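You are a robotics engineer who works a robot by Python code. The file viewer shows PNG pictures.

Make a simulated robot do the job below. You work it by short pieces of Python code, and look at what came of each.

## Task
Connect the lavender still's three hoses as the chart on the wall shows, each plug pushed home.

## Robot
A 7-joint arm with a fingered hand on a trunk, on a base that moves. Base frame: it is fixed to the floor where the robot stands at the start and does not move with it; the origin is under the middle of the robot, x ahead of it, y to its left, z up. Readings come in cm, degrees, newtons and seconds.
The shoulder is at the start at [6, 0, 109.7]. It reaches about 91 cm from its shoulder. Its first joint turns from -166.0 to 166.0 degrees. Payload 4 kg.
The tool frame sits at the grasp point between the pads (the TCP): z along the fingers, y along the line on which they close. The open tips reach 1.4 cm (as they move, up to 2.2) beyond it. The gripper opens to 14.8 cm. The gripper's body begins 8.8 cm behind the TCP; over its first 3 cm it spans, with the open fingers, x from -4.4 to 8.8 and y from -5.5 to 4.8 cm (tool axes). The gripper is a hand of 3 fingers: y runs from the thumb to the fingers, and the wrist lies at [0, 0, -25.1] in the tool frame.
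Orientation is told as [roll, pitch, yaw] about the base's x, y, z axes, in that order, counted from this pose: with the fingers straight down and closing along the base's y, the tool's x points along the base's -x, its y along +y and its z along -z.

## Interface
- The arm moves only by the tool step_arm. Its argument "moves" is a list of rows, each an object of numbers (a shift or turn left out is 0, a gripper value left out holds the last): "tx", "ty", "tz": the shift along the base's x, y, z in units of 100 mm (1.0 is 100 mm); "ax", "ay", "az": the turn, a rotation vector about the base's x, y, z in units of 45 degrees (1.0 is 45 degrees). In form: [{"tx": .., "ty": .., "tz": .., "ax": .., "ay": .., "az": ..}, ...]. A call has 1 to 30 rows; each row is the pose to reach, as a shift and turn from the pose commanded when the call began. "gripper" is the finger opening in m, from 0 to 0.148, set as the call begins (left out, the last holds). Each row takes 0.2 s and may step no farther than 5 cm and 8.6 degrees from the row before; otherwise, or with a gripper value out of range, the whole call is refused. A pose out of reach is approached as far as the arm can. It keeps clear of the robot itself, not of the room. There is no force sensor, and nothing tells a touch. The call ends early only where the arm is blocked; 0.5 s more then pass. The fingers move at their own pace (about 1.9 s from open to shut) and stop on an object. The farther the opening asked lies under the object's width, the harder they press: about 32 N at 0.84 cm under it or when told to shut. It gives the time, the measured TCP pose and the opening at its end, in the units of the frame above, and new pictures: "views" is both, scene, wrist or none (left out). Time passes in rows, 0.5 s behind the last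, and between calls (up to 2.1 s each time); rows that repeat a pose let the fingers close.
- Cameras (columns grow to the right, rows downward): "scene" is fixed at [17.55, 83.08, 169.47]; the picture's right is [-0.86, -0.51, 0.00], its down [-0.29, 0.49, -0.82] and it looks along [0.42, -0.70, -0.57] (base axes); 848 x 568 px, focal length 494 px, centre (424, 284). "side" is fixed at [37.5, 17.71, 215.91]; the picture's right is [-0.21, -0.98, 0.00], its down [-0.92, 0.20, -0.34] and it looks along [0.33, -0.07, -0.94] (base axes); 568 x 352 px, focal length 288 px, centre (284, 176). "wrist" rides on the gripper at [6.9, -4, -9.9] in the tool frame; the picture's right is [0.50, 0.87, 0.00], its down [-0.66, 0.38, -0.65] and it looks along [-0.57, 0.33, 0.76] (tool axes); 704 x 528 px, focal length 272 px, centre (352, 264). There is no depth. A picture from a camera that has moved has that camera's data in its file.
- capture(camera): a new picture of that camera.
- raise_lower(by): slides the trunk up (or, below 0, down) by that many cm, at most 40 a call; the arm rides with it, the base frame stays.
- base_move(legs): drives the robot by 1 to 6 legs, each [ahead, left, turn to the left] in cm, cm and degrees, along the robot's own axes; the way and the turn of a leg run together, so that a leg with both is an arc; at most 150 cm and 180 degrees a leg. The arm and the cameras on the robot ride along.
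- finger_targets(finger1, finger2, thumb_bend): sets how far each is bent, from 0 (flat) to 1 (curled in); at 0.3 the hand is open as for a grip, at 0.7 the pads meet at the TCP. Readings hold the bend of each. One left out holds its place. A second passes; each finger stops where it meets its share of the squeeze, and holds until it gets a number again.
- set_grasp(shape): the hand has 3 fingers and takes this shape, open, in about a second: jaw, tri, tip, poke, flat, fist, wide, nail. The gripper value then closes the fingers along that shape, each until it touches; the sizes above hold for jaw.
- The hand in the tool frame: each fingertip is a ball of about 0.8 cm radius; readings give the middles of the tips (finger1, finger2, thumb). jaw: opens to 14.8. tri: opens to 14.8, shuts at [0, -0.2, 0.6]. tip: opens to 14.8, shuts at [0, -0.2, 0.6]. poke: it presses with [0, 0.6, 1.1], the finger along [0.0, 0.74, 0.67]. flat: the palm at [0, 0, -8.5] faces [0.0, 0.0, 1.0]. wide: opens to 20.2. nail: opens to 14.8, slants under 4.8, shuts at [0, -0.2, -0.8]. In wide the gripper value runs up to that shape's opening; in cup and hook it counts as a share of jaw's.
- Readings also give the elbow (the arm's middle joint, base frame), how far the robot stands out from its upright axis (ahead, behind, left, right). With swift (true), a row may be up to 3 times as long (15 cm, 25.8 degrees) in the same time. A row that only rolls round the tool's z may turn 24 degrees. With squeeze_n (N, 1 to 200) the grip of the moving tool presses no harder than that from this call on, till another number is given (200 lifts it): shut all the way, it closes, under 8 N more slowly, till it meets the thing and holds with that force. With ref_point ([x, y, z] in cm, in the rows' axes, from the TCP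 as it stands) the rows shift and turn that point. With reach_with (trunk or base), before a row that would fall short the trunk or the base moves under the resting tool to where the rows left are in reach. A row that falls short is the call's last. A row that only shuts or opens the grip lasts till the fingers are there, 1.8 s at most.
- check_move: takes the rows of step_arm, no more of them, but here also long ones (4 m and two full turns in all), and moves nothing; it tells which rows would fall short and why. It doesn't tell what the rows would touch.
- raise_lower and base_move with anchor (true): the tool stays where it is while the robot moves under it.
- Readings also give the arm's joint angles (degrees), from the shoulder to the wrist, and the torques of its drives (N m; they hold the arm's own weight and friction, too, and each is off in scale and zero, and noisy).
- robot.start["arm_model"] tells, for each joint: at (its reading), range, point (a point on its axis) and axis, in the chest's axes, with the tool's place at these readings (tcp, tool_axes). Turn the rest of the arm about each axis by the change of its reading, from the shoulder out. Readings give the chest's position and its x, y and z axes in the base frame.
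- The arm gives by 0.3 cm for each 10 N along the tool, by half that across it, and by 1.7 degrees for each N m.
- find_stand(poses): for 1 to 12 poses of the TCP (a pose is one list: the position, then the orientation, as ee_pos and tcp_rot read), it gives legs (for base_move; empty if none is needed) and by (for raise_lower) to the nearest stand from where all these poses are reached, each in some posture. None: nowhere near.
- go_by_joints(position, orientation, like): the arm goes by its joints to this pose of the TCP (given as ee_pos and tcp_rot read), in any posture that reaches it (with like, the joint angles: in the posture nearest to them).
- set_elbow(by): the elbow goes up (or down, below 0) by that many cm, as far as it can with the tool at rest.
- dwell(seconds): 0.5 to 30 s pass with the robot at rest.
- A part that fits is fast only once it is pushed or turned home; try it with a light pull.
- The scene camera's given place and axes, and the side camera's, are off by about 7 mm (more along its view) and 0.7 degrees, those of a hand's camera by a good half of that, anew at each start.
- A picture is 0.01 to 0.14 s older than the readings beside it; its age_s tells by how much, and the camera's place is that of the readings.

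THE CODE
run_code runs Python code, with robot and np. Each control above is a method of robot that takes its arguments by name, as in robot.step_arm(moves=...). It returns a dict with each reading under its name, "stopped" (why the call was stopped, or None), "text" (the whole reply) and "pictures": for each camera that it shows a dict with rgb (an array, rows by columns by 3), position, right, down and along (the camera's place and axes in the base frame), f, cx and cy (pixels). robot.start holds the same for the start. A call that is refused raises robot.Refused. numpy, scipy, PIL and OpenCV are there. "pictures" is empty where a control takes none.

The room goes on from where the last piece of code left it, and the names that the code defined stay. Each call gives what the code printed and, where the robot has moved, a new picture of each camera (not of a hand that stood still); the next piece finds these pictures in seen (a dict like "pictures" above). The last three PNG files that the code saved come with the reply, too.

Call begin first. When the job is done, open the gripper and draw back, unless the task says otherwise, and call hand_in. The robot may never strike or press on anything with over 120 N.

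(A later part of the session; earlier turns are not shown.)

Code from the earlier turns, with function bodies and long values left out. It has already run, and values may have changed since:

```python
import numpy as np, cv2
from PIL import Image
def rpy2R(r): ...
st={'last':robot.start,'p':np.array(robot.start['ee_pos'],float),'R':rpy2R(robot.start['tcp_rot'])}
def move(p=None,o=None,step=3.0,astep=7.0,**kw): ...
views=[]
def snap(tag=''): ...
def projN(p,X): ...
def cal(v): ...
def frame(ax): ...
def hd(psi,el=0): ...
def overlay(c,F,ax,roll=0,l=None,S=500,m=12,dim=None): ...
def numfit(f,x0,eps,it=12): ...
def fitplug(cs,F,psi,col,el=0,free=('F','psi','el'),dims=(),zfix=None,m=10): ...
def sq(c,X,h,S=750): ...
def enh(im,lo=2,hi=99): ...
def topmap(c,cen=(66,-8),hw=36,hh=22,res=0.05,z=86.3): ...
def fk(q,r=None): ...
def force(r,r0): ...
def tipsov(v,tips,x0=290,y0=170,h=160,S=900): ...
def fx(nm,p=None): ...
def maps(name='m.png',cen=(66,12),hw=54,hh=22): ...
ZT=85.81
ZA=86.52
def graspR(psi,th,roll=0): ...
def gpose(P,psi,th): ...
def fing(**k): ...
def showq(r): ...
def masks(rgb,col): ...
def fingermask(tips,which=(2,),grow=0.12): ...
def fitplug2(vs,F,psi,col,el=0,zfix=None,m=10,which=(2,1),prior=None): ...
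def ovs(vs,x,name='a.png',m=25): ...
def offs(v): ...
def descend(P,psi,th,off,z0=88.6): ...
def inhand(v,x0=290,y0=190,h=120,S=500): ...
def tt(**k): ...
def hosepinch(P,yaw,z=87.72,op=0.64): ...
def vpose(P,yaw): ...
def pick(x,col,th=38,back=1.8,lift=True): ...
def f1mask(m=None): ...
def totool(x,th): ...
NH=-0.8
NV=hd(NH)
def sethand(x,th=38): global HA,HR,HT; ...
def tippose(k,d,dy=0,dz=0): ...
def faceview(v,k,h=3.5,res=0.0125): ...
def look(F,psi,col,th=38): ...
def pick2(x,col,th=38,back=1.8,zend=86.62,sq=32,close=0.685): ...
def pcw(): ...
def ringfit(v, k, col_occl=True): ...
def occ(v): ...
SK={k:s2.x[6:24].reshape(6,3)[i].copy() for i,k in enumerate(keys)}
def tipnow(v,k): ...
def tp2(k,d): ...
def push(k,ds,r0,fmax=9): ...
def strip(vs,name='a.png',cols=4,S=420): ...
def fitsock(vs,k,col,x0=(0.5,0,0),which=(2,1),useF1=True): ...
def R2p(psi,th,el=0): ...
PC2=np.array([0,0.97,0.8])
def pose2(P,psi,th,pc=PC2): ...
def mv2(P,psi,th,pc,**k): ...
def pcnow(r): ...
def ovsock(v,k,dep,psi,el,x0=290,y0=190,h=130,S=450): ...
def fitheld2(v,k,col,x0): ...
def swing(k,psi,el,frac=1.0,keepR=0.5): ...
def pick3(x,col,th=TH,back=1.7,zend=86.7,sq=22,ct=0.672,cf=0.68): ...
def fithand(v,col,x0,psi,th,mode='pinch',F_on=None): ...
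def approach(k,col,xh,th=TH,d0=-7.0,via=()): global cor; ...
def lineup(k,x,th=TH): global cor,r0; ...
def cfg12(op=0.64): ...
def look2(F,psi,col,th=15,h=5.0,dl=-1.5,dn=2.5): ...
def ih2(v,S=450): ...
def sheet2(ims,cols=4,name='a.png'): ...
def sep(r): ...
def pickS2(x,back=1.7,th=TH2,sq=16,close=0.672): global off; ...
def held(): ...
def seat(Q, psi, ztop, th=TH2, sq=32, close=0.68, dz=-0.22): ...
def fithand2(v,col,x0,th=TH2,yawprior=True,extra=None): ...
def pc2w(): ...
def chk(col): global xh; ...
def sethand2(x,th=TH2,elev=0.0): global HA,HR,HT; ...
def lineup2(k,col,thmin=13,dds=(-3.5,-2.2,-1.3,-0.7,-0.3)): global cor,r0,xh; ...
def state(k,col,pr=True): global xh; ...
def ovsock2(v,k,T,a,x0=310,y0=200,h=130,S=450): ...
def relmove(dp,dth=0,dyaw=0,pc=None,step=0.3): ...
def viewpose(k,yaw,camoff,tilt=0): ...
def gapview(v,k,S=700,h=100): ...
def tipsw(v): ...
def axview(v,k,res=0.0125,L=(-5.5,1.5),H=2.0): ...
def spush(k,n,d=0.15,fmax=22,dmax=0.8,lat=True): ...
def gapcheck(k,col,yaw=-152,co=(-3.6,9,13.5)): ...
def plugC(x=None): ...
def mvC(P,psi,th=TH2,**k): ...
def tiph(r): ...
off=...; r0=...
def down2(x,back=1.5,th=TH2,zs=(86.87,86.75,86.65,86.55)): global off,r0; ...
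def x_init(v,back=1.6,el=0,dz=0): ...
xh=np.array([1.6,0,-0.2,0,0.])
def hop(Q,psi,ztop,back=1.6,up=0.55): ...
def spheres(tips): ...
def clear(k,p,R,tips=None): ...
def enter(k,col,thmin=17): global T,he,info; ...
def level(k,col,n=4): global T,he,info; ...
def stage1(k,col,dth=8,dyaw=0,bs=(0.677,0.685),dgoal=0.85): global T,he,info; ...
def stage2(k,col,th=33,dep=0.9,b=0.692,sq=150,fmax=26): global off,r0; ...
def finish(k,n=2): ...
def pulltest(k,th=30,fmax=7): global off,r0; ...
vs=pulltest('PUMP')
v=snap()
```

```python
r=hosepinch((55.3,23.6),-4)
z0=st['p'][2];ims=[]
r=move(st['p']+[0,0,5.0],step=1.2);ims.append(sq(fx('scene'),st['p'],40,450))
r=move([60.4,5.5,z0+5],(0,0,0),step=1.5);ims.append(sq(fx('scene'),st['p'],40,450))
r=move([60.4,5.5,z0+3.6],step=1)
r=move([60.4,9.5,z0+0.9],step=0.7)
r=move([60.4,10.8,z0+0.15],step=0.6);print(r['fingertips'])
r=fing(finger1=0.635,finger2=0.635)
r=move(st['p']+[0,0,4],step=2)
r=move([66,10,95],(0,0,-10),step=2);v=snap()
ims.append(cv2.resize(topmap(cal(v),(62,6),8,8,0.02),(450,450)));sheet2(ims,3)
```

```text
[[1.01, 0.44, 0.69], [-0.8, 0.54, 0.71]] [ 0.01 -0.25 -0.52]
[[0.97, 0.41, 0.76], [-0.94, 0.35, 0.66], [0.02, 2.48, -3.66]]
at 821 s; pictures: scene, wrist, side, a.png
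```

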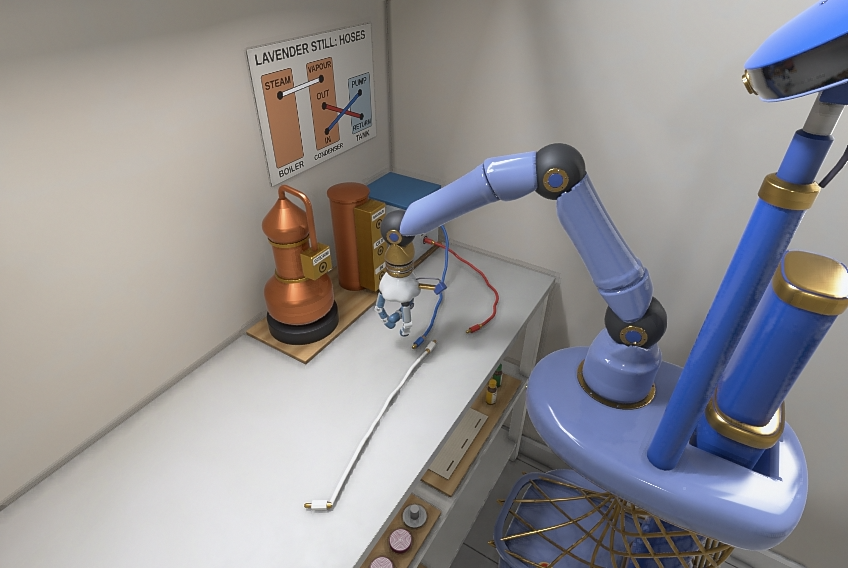

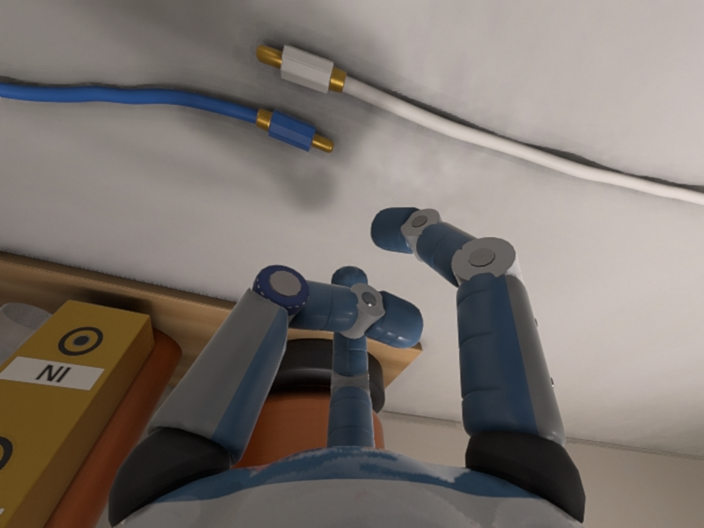

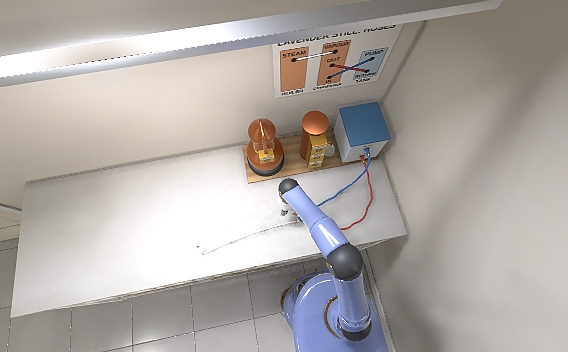

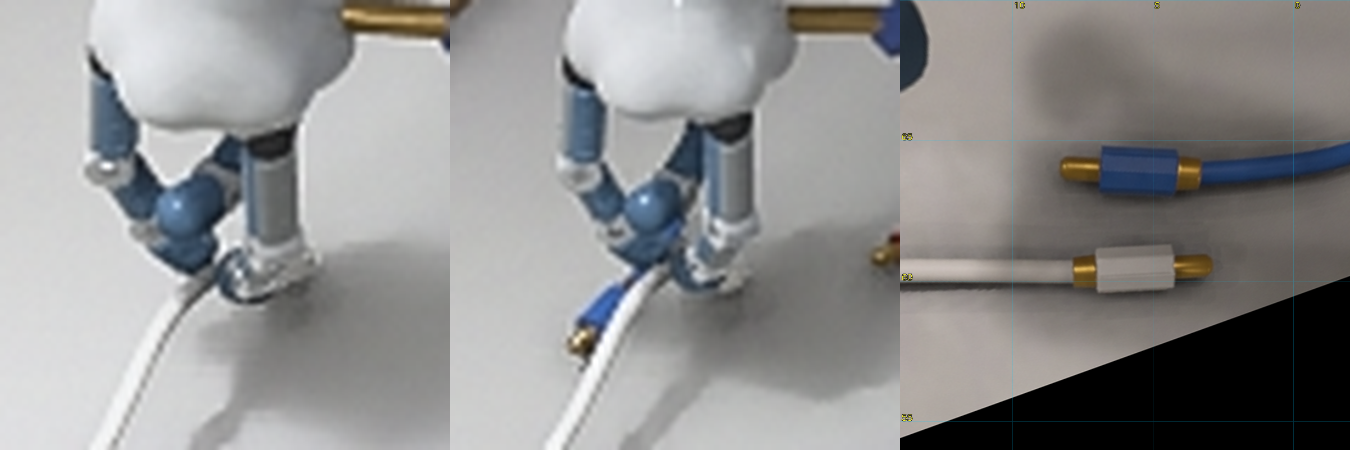

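```python
xb,e,sd=fitplug2([v],(64.0,7.0,ZA),88,'blue',zfix=ZA,which=(0,1,2));print(xb,e)
xs,e,sd=fitplug2([v],(60.55,4.3,ZA),-88,'white',zfix=ZA,which=(0,1,2));print(xs,e)
r=fing(thumb_bend=0.96)
xb,vb=look2(xb[:3],xb[3],'blue',h=6.5,dl=-2.0,dn=3)
xs2,e,sd=fitplug2([vb],xs[:3],xs[3],'white',zfix=ZA,which=(0,1,2));print(xs2,e)
xs3,e,sd=fitplug2([v,vb],xs[:3],xs[3],'white',zfix=None,which=(0,1,2));print(xs3,e)
sheet2([overlay(cal(vb),xb[:3],hd(xb[3],xb[4]),S=500),overlay(cal(vb),xs2[:3],hd(xs2[3],xs2[4]),S=500)],2)
```

```text
[63.88  6.88 86.52 87.86 -0.52] 111.27821682377856
[ 60.46   4.39  86.52 -87.1    0.08] 10.101349280171418
look [63.93  6.97 86.52 87.93 -0.47] 209
[ 60.5    4.49  86.52 -87.17  -0.25] 39.4185165067599
[ 60.45   4.42  86.8  -86.98  -0.86] 54.707293093439816
at 824 s; pictures: scene, wrist, side, a.png
```

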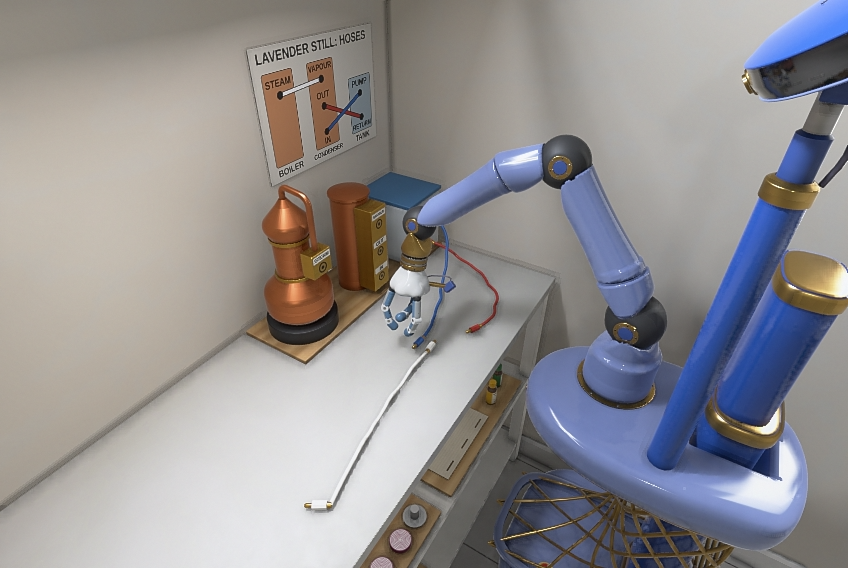

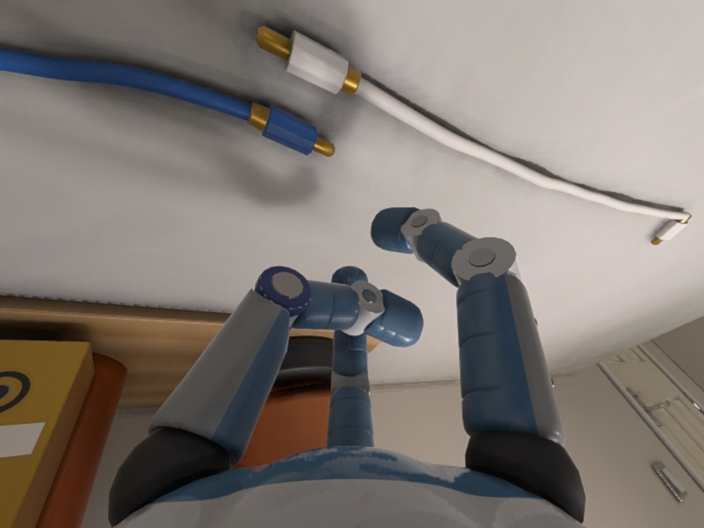

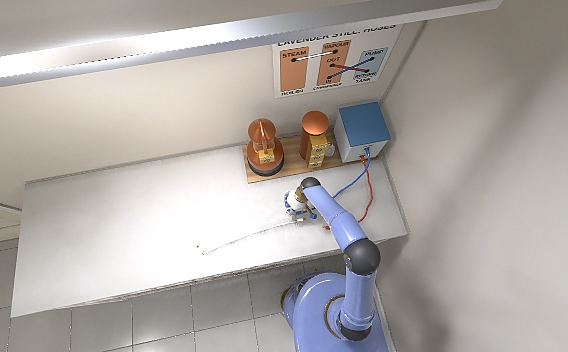

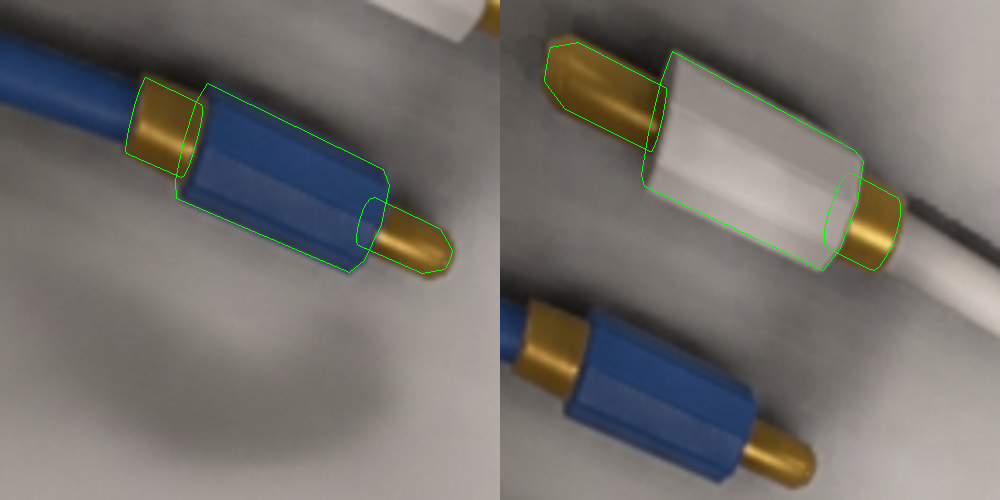

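```python
def pickhop(xb,xs,col,back=1.6,ztop=ZA+1.42,Q=None,psi=None):
    global xh,ims
    r=fing(finger1=0.644,finger2=0.644);print(r['fingertips'])
    r=down2(xb,back,zs=(86.87,86.76,86.68))
    xh=np.array([back,0,-0.2,0,0.])
    robot.step_arm(moves=[{'tx':0}],squeeze_n=16)
    r=fing(finger1=0.668,finger2=0.668);print(r['fingertips'][:2],force(r,r0),tiph(r));ok=chk(col)
    if not ok or abs(xh[3])>15: print('not hopping');return False
    if Q is None:
        Q=xs[:3]-1.325*hd(xs[3]);psi=xs[3]+180*np.round((xb[3]-xs[3])/180)
    r=hop(Q,psi,ztop,back=xh[0]+0.15);print(r['fingertips'][:2],force(r,r0),tiph(r));xh=x_init(snap(),1.6,0,-0.15);return chk(col)
ims=[];ok=pickhop(xb,xs2,'blue');ims.append(inhand(views[-1],280,190,170,450));sheet2(ims,3)
```

```text
[[1.54, 0.91, 0.59], [-1.69, 0.9, 0.59], [-0.08, 2.54, -3.09]]
86.87 [1.27 1.13] [ 0.79  0.2  -1.13]
86.76 [1.08 1.08] [-0.21  0.07 -3.01]
86.68 [1.12 1.12] [ 1.02  0.15 -6.23]
[[1.35, 0.91, 0.69], [-1.26, 0.73, 0.57]] [  2.77  -0.19 -10.98] [1.23 1.27]
[ 1.64  0.03 -0.05 -0.96 -2.43] {'e': 36.0, 'behind': 1.84, 'tips_above': 0.09, 'yaw': -4.6, 'sep': 2.62}
[[1.21, 0.65, 0.65], [-1.38, 1.24, 0.52]] [ 1.37  0.74 -5.63] [2.44 2.75]
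[ 1.65  0.31 -0.06 12.69 -3.19] {'e': 39.9, 'behind': 1.79, 'tips_above': 0.16, 'yaw': 11.4, 'sep': 2.66}
at 837 s; pictures: scene, wrist, side, a.png
```

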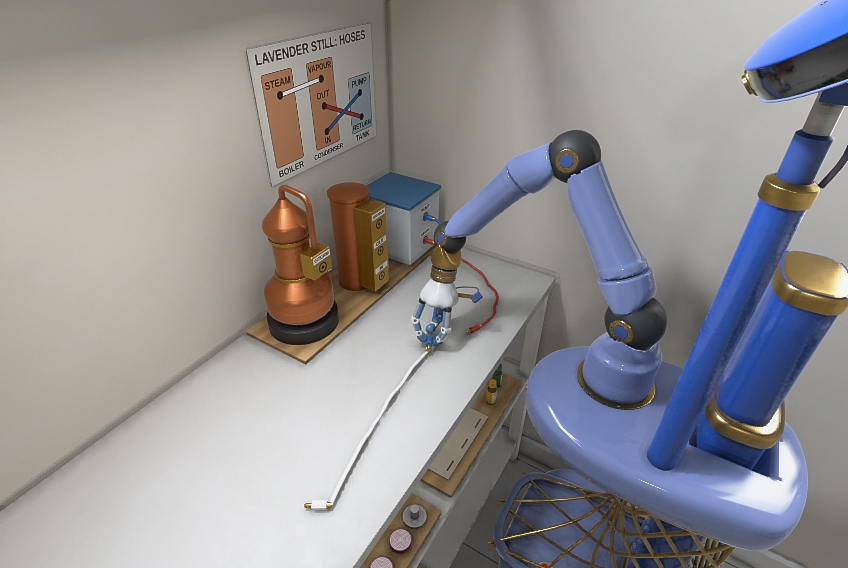

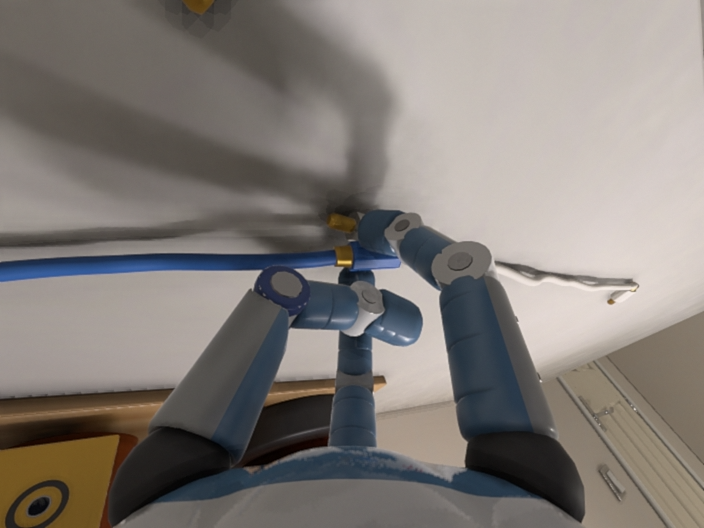

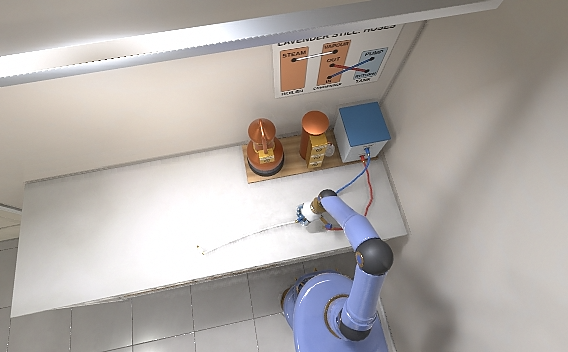

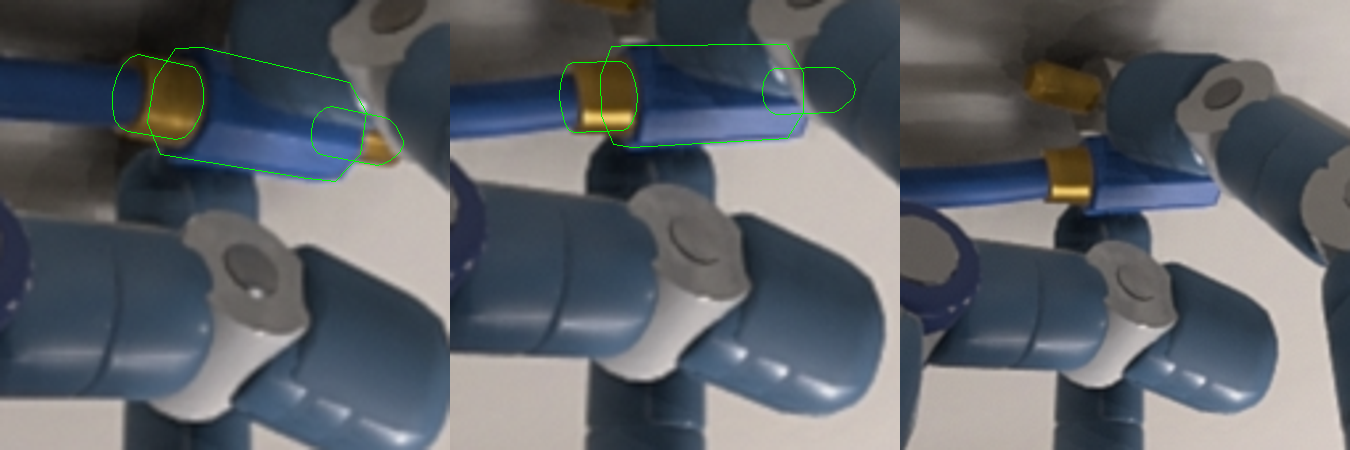

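```python
def loosen(col,dz=-0.27,back=1.75):
    global xh
    r=fing(finger1=0.648,finger2=0.648);print(r['fingertips'][:2],force(r,r0),tiph(r));xh[3]*=0.5;xh[1]*=0.5;chk(col)
    dy=float(np.clip(xh[3],-15,15));n=st['R'][:,1].copy();n[2]=0;n/=np.linalg.norm(n);dx=float(np.clip(xh[0]+0.1-back,-0.4,0.4))
    r=relmove(n*dx+[0,0,dz],dyaw=dy*0.9,pc=PC2);xh[3]-=dy*0.9;xh[1]=0;xh[2]-=dz;xh[0]-=dx;print(r['fingertips'][:2],force(r,r0),tiph(r));chk(col)
ims=[];loosen('blue');sheet2(ims,2)
```

```text
[[1.58, 0.88, 0.65], [-1.64, 0.89, 0.57]] [ 1.91  0.63 -4.72] [2.53 2.61]
[  0.77  -0.18  -1.04  -5.4  -33.2 ] {'e': 454.4, 'behind': 1.42, 'tips_above': 0.42, 'yaw': -0.3, 'sep': 3.22}
[[1.68, 0.91, 0.59], [-1.53, 0.96, 0.75]] [ -0.56  -0.71 -13.7 ] [2.44 2.33]
[ -0.08   0.07  -0.33   0.71 -42.52] {'e': 260.4, 'behind': 0.3, 'tips_above': 0.25, 'yaw': 1.7, 'sep': 3.21}
at 839 s; pictures: scene, wrist, side, a.png
```

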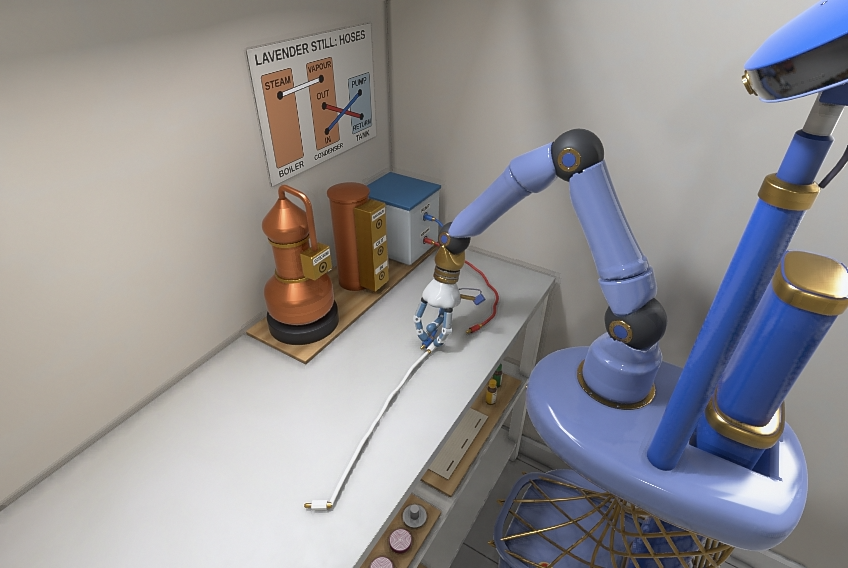

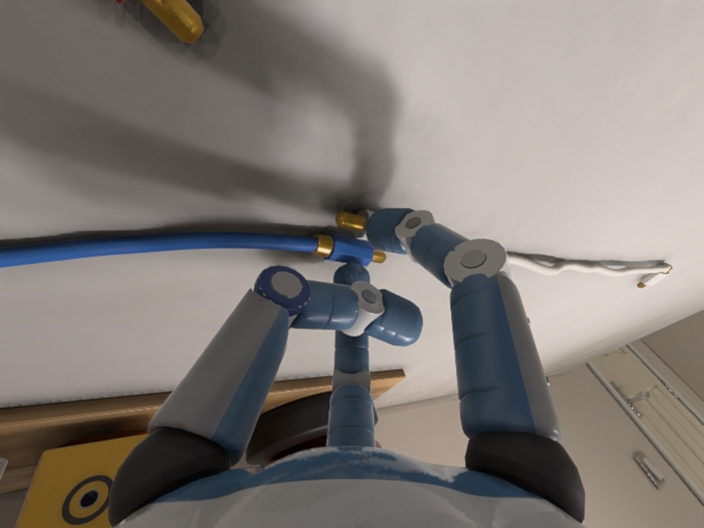

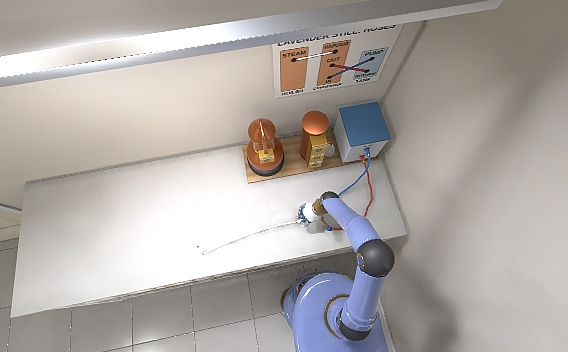

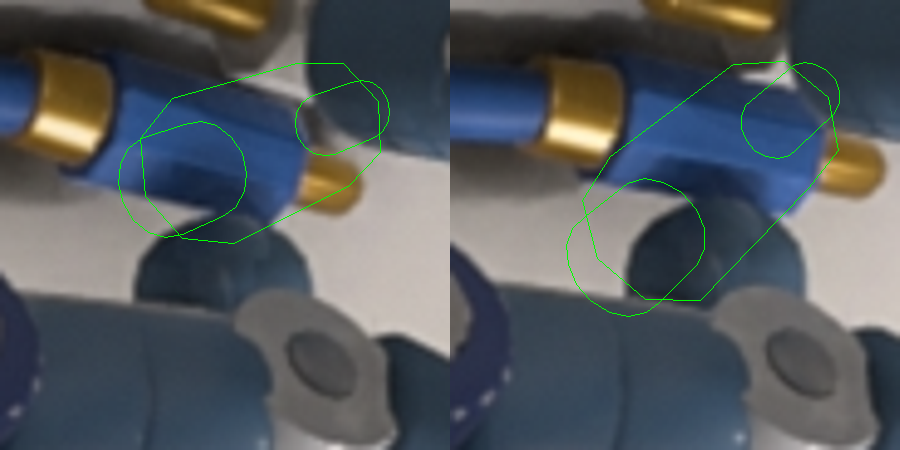

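```python
r=move(st['p']+[0,0,3],step=1)
r=move(*pose2((65.5,9,93),88,15),step=2);v=snap()
xb,e,sd=fitplug2([v],(62.0,6.2,ZA),95,'blue',zfix=ZA,which=(0,1,2));print(xb,e)
xs2,e,sd=fitplug2([v],xs2[:3],xs2[3],'white',zfix=ZA,which=(0,1,2));print(xs2,e)
sheet2([overlay(cal(v),xb[:3],hd(xb[3],xb[4]),S=500),overlay(cal(v),xs2[:3],hd(xs2[3],xs2[4]),S=500),cv2.resize(topmap(cal(v),(62,4),8,8,0.02),(500,500))],3)
maps()
```

```text
[61.53  5.93 86.52 90.37 -0.11] 124.12493660783413
[ 60.     4.58  86.52 -89.98  -0.07] 504.6898998613261
at 842 s; pictures: scene, wrist, side, a.png, m.png
```

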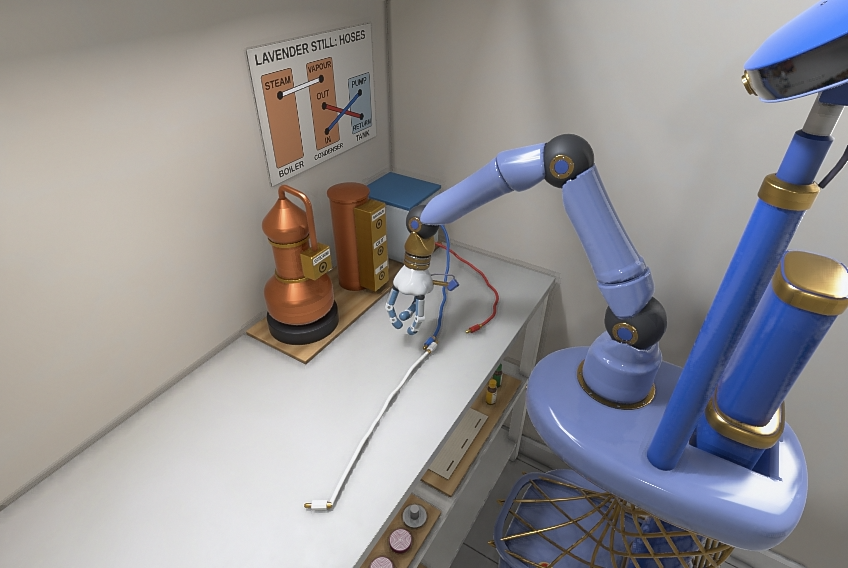

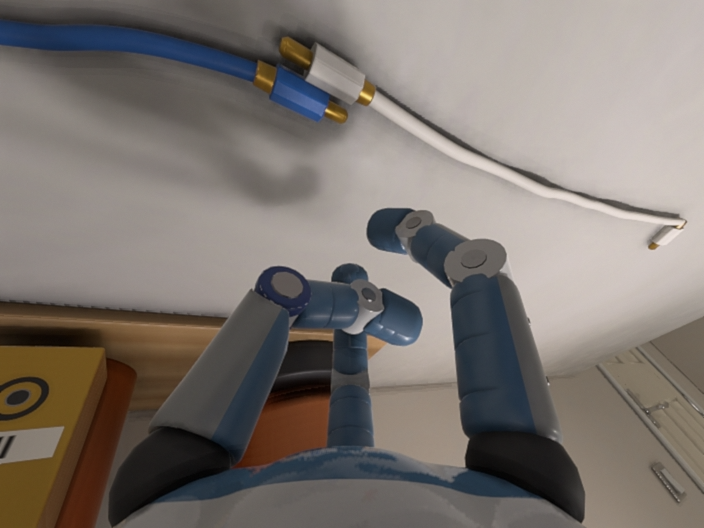

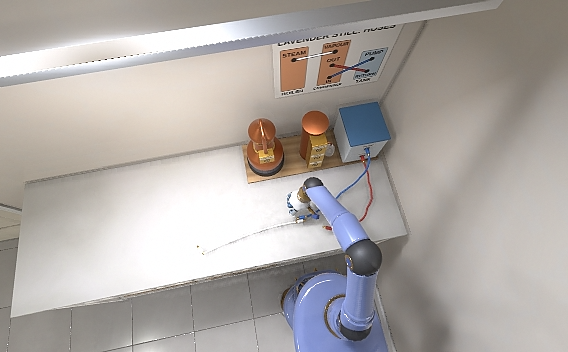

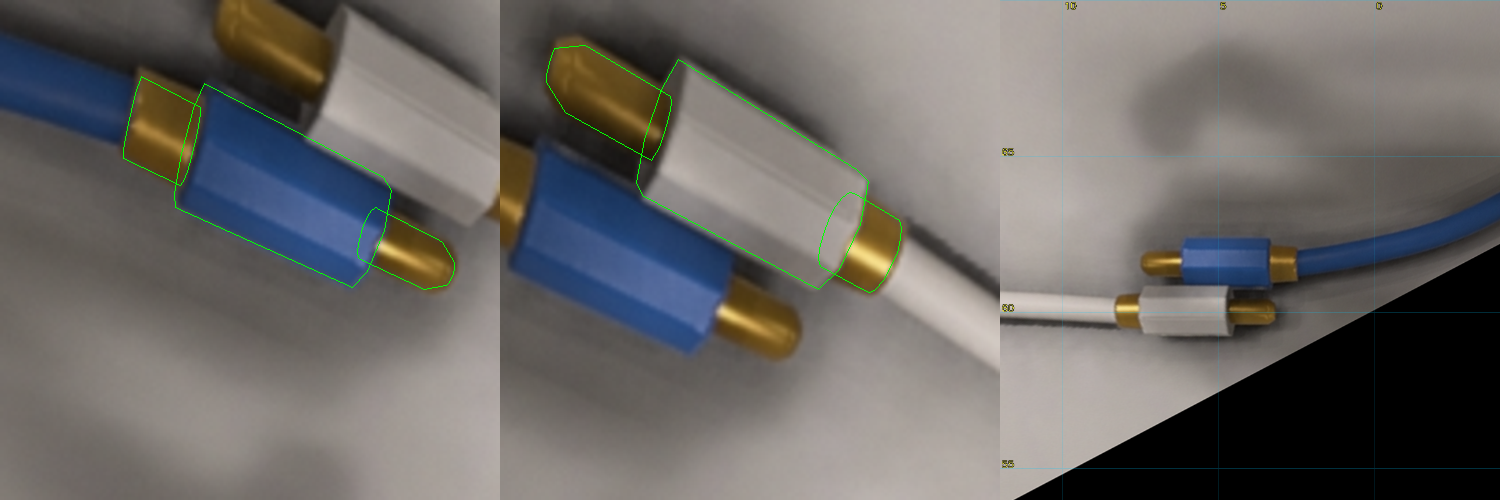

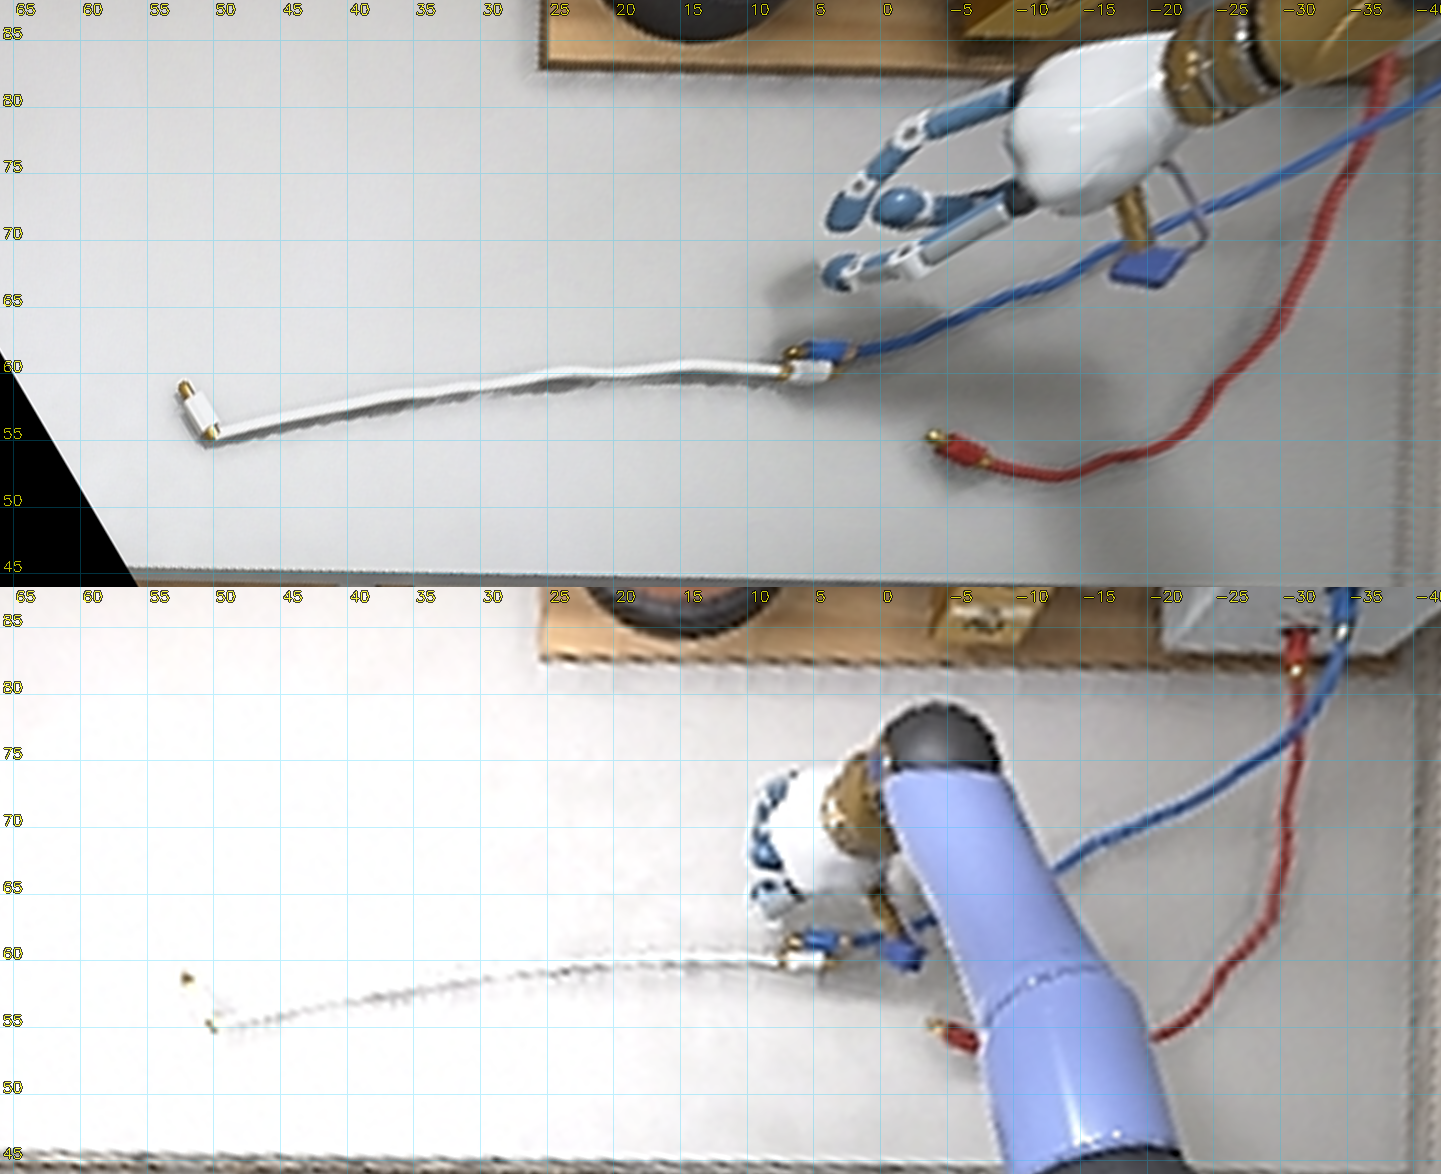

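```python
Image.fromarray(topmap(cal(v),(62,0),8,6,0.02)).save('b.png')
r=fing(finger1=0.635,finger2=0.635)
def hosepoint(c,P,d,col,half=1.5):
    # centre of the hose across direction d at P (table level)
    l=np.cross([0,0,1],hd(d));t=np.linspace(-half,half,121);Q=np.array([P[0],P[1],ZT+0.42])+t[:,None]*l;uv=projN(c,Q)-0.5
    px=cv2.remap(c['rgb'],uv[:,0][None].astype(np.float32),uv[:,1][None].astype(np.float32),cv2.INTER_LINEAR)
    m=masks(px,col)[1][0];m=m>0.6;return Q[m].mean(0),m.sum()*(t[1]-t[0])
Ph,w=hosepoint(cal(v),(62.1,-1.2),104,'blue');print(Ph,w)
r=hosepinch(Ph,14)
z0=st['p'][2];ims=[]
def layhose(C,psi,L,z0,sgn=1,h=4.6,over=5):
    # sgn=+1: tool y points toward the plug
    yaw=psi-90 if sgn>0 else psi+90;yaw=yaw+360*np.round((st['last']['tcp_rot'][2]-yaw)/360);R=rpy2R((0,0,yaw));a=hd(psi)
    P=np.array([C[0],C[1],0.])-L*a-R@np.array([0,0.42,0])-np.array([0.1,0,0]);P[2]=0
    r=move(P+a*over+[0,0,z0+h],R,step=1.5);r=move(P+a*over+[0,0,z0+3.5],step=1)
    r=move(P+a*1.3+[0,0,z0+0.9],step=0.7);r=move(P+[0,0,z0+0.15],step=0.6);print(r['fingertips'])
    r=fing(finger1=0.64,finger2=0.64);r=move(st['p']+[0,0,4],step=2);return r
r=move(st['p']+[0,0,4.6],step=1.2)
r=layhose((57.9,-7.3),73,5.7,z0)
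r=move(*pose2((61,-4.5,93),70,15),step=2);v=snap()
Image.fromarray(topmap(cal(v),(57,-8),9,7,0.02)).save('a.png');maps()
```

```text
[62.28 -1.15 86.23] 0.7999999999999972
[[1.03, 0.42, 0.8], [-1.08, 0.46, 0.79]] [-0.03 -0.25 -0.53]
[[1.05, 0.32, 0.83], [-1.25, 0.51, 0.84], [0.02, 2.59, -3.73]]
at 860 s; pictures: scene, wrist, side, b.png, a.png, m.png
```

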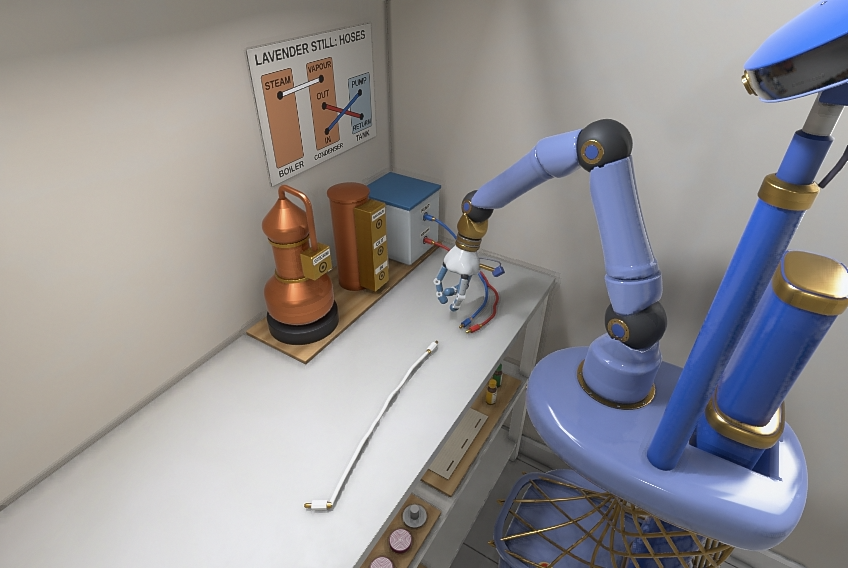

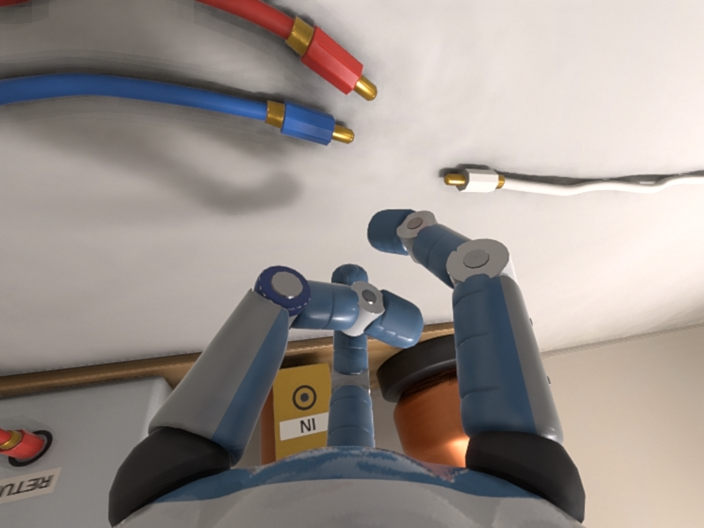

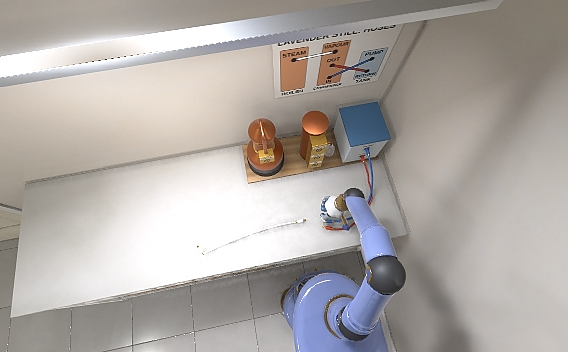

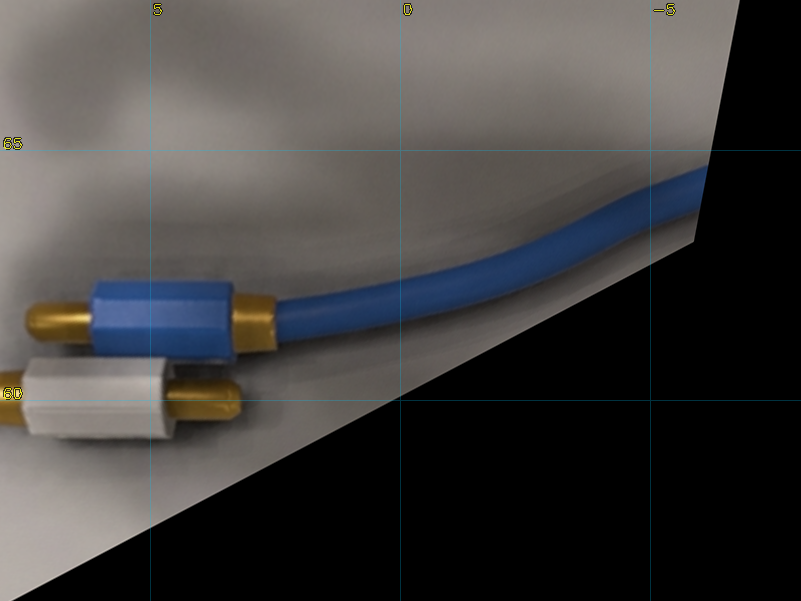

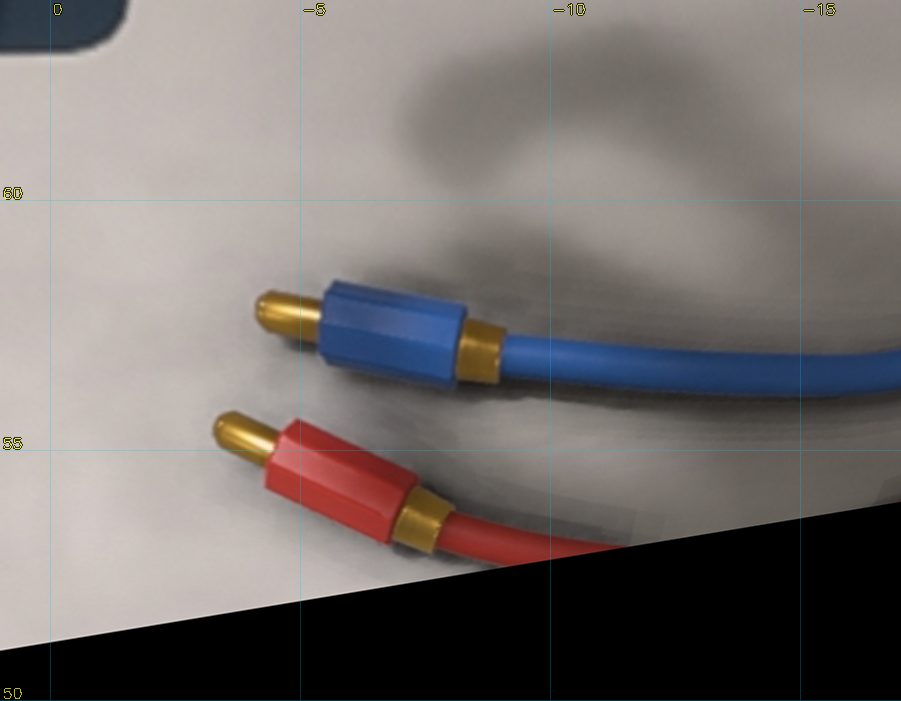

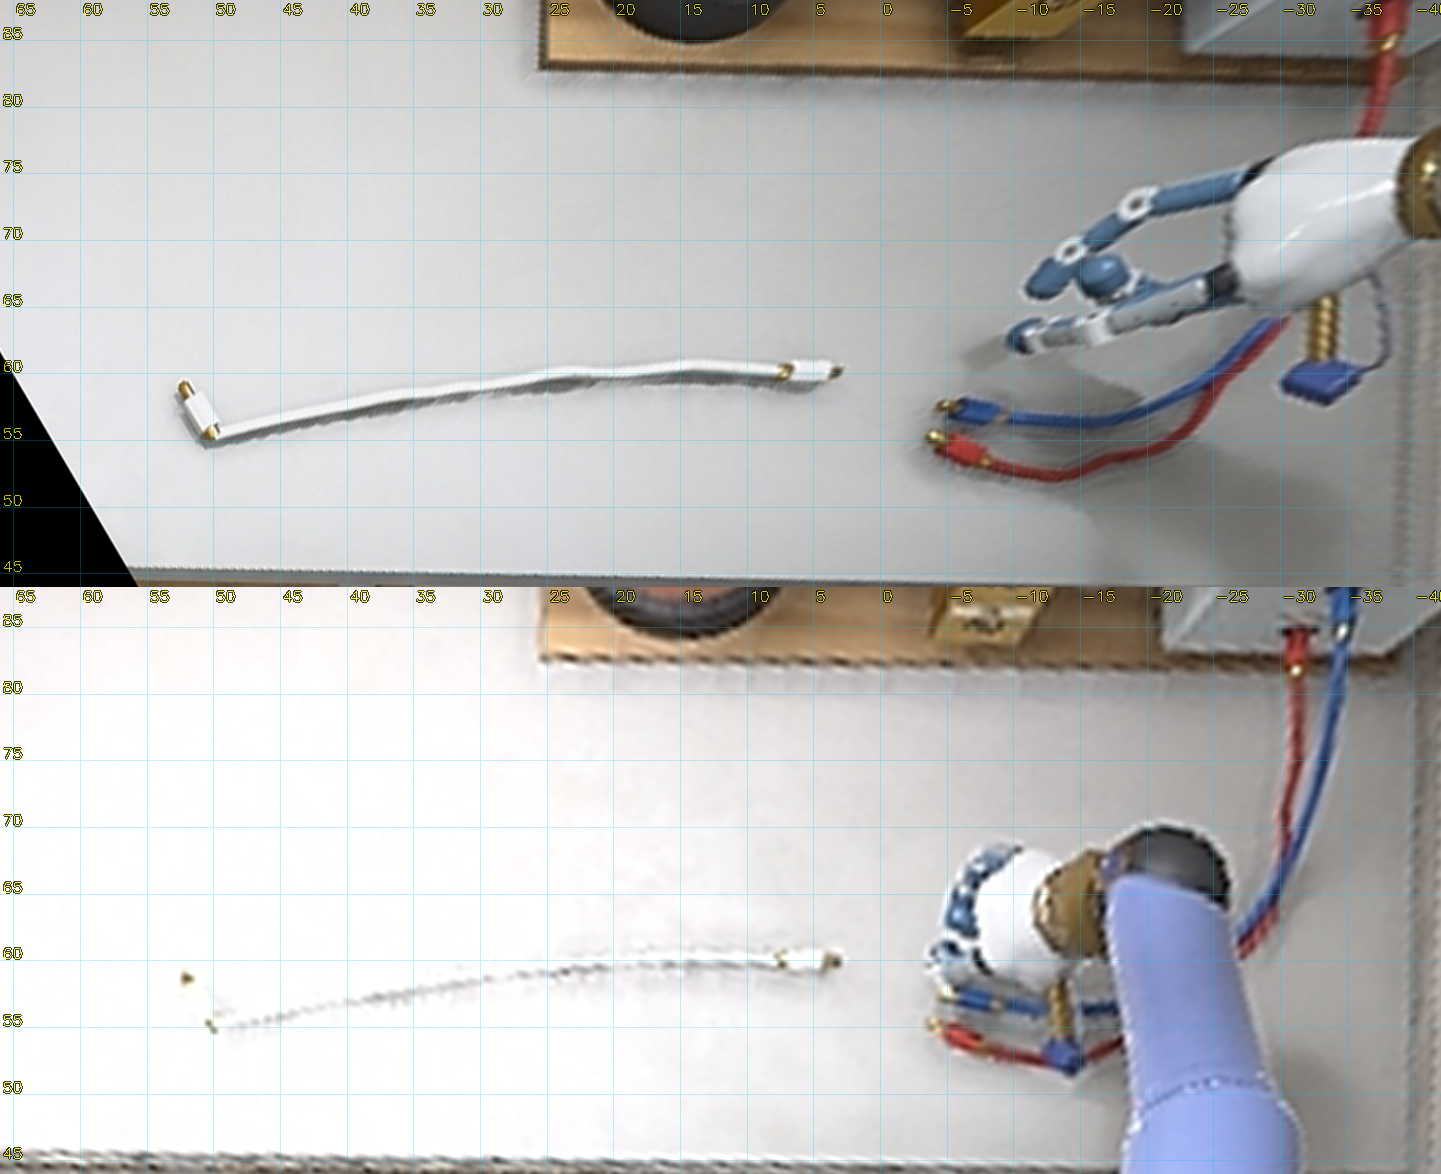

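```python
xb,e,sd=fitplug2([v],(57.55,-5.5,ZA),80,'blue',zfix=ZA,which=(0,1,2));print(xb,e)
xs2,e,sd=fitplug2([v],(54.75,-4.7,ZA),64,'red',zfix=ZA,which=(0,1,2));print(xs2,e)
r=fing(thumb_bend=0.96)
ims=[];ok=pickhop(xb,xs2,'blue')
if ok:
    for i in range(2):
        r=move(st['p']-[0,0,0.15],step=0.3);print(r['fingertips'][:2],force(r,r0),tiph(r));chk('blue')
ims.append(inhand(views[-1],280,190,170,450));sheet2(ims,3)
```

```text
[57.45 -5.65 86.52 79.61 -0.38] 176.2072597995944
[54.83 -4.75 86.53 65.69 -0.38] 326.23468408791126
[[1.6, 1.07, 0.6], [-1.61, 1.05, 0.6], [0.07, 2.67, -3.15]]
86.87 [1.33 1.39] [ 0.08  0.27 -1.07]
86.76 [1.15 1.27] [-0.41  0.   -0.12]
86.68 [1.16 1.22] [ 1.33  0.06 -5.13]
[[1.52, 0.78, 0.81], [-1.47, 1.1, 0.55]] [  4.34  -1.01 -12.43] [1.16 1.49]
[ 1.59  0.15 -0.13  4.48 -2.56] {'e': 42.9, 'behind': 1.67, 'tips_above': 0.16, 'yaw': 4.3, 'sep': 3.02}
[[1.45, 0.69, 0.75], [-1.27, 0.47, 0.61]] [ 2.07 -0.01 -9.69] [2.45 2.51]
[ 1.34  0.05 -0.09 -1.44 -1.31] {'e': 69.0, 'behind': 1.75, 'tips_above': 0.04, 'yaw': -5.3, 'sep': 2.73}
[[1.45, 0.69, 0.75], [-1.27, 0.47, 0.61]] [  2.14   0.13 -11.14] [2.43 2.49]
[ 1.35  0.06 -0.02 -1.33 -1.1 ] {'e': 74.6, 'behind': 1.76, 'tips_above': -0.02, 'yaw': -5.3, 'sep': 2.73}
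[[1.45, 0.69, 0.75], [-1.27, 0.47, 0.61]] [  3.06  -0.24 -11.03] [2.27 2.33]
[ 1.39  0.06  0.15 -1.27 -1.04] {'e': 67.0, 'behind': 1.8, 'tips_above': -0.18, 'yaw': -5.3, 'sep': 2.73}
at 876 s; pictures: scene, wrist, side, a.png
```

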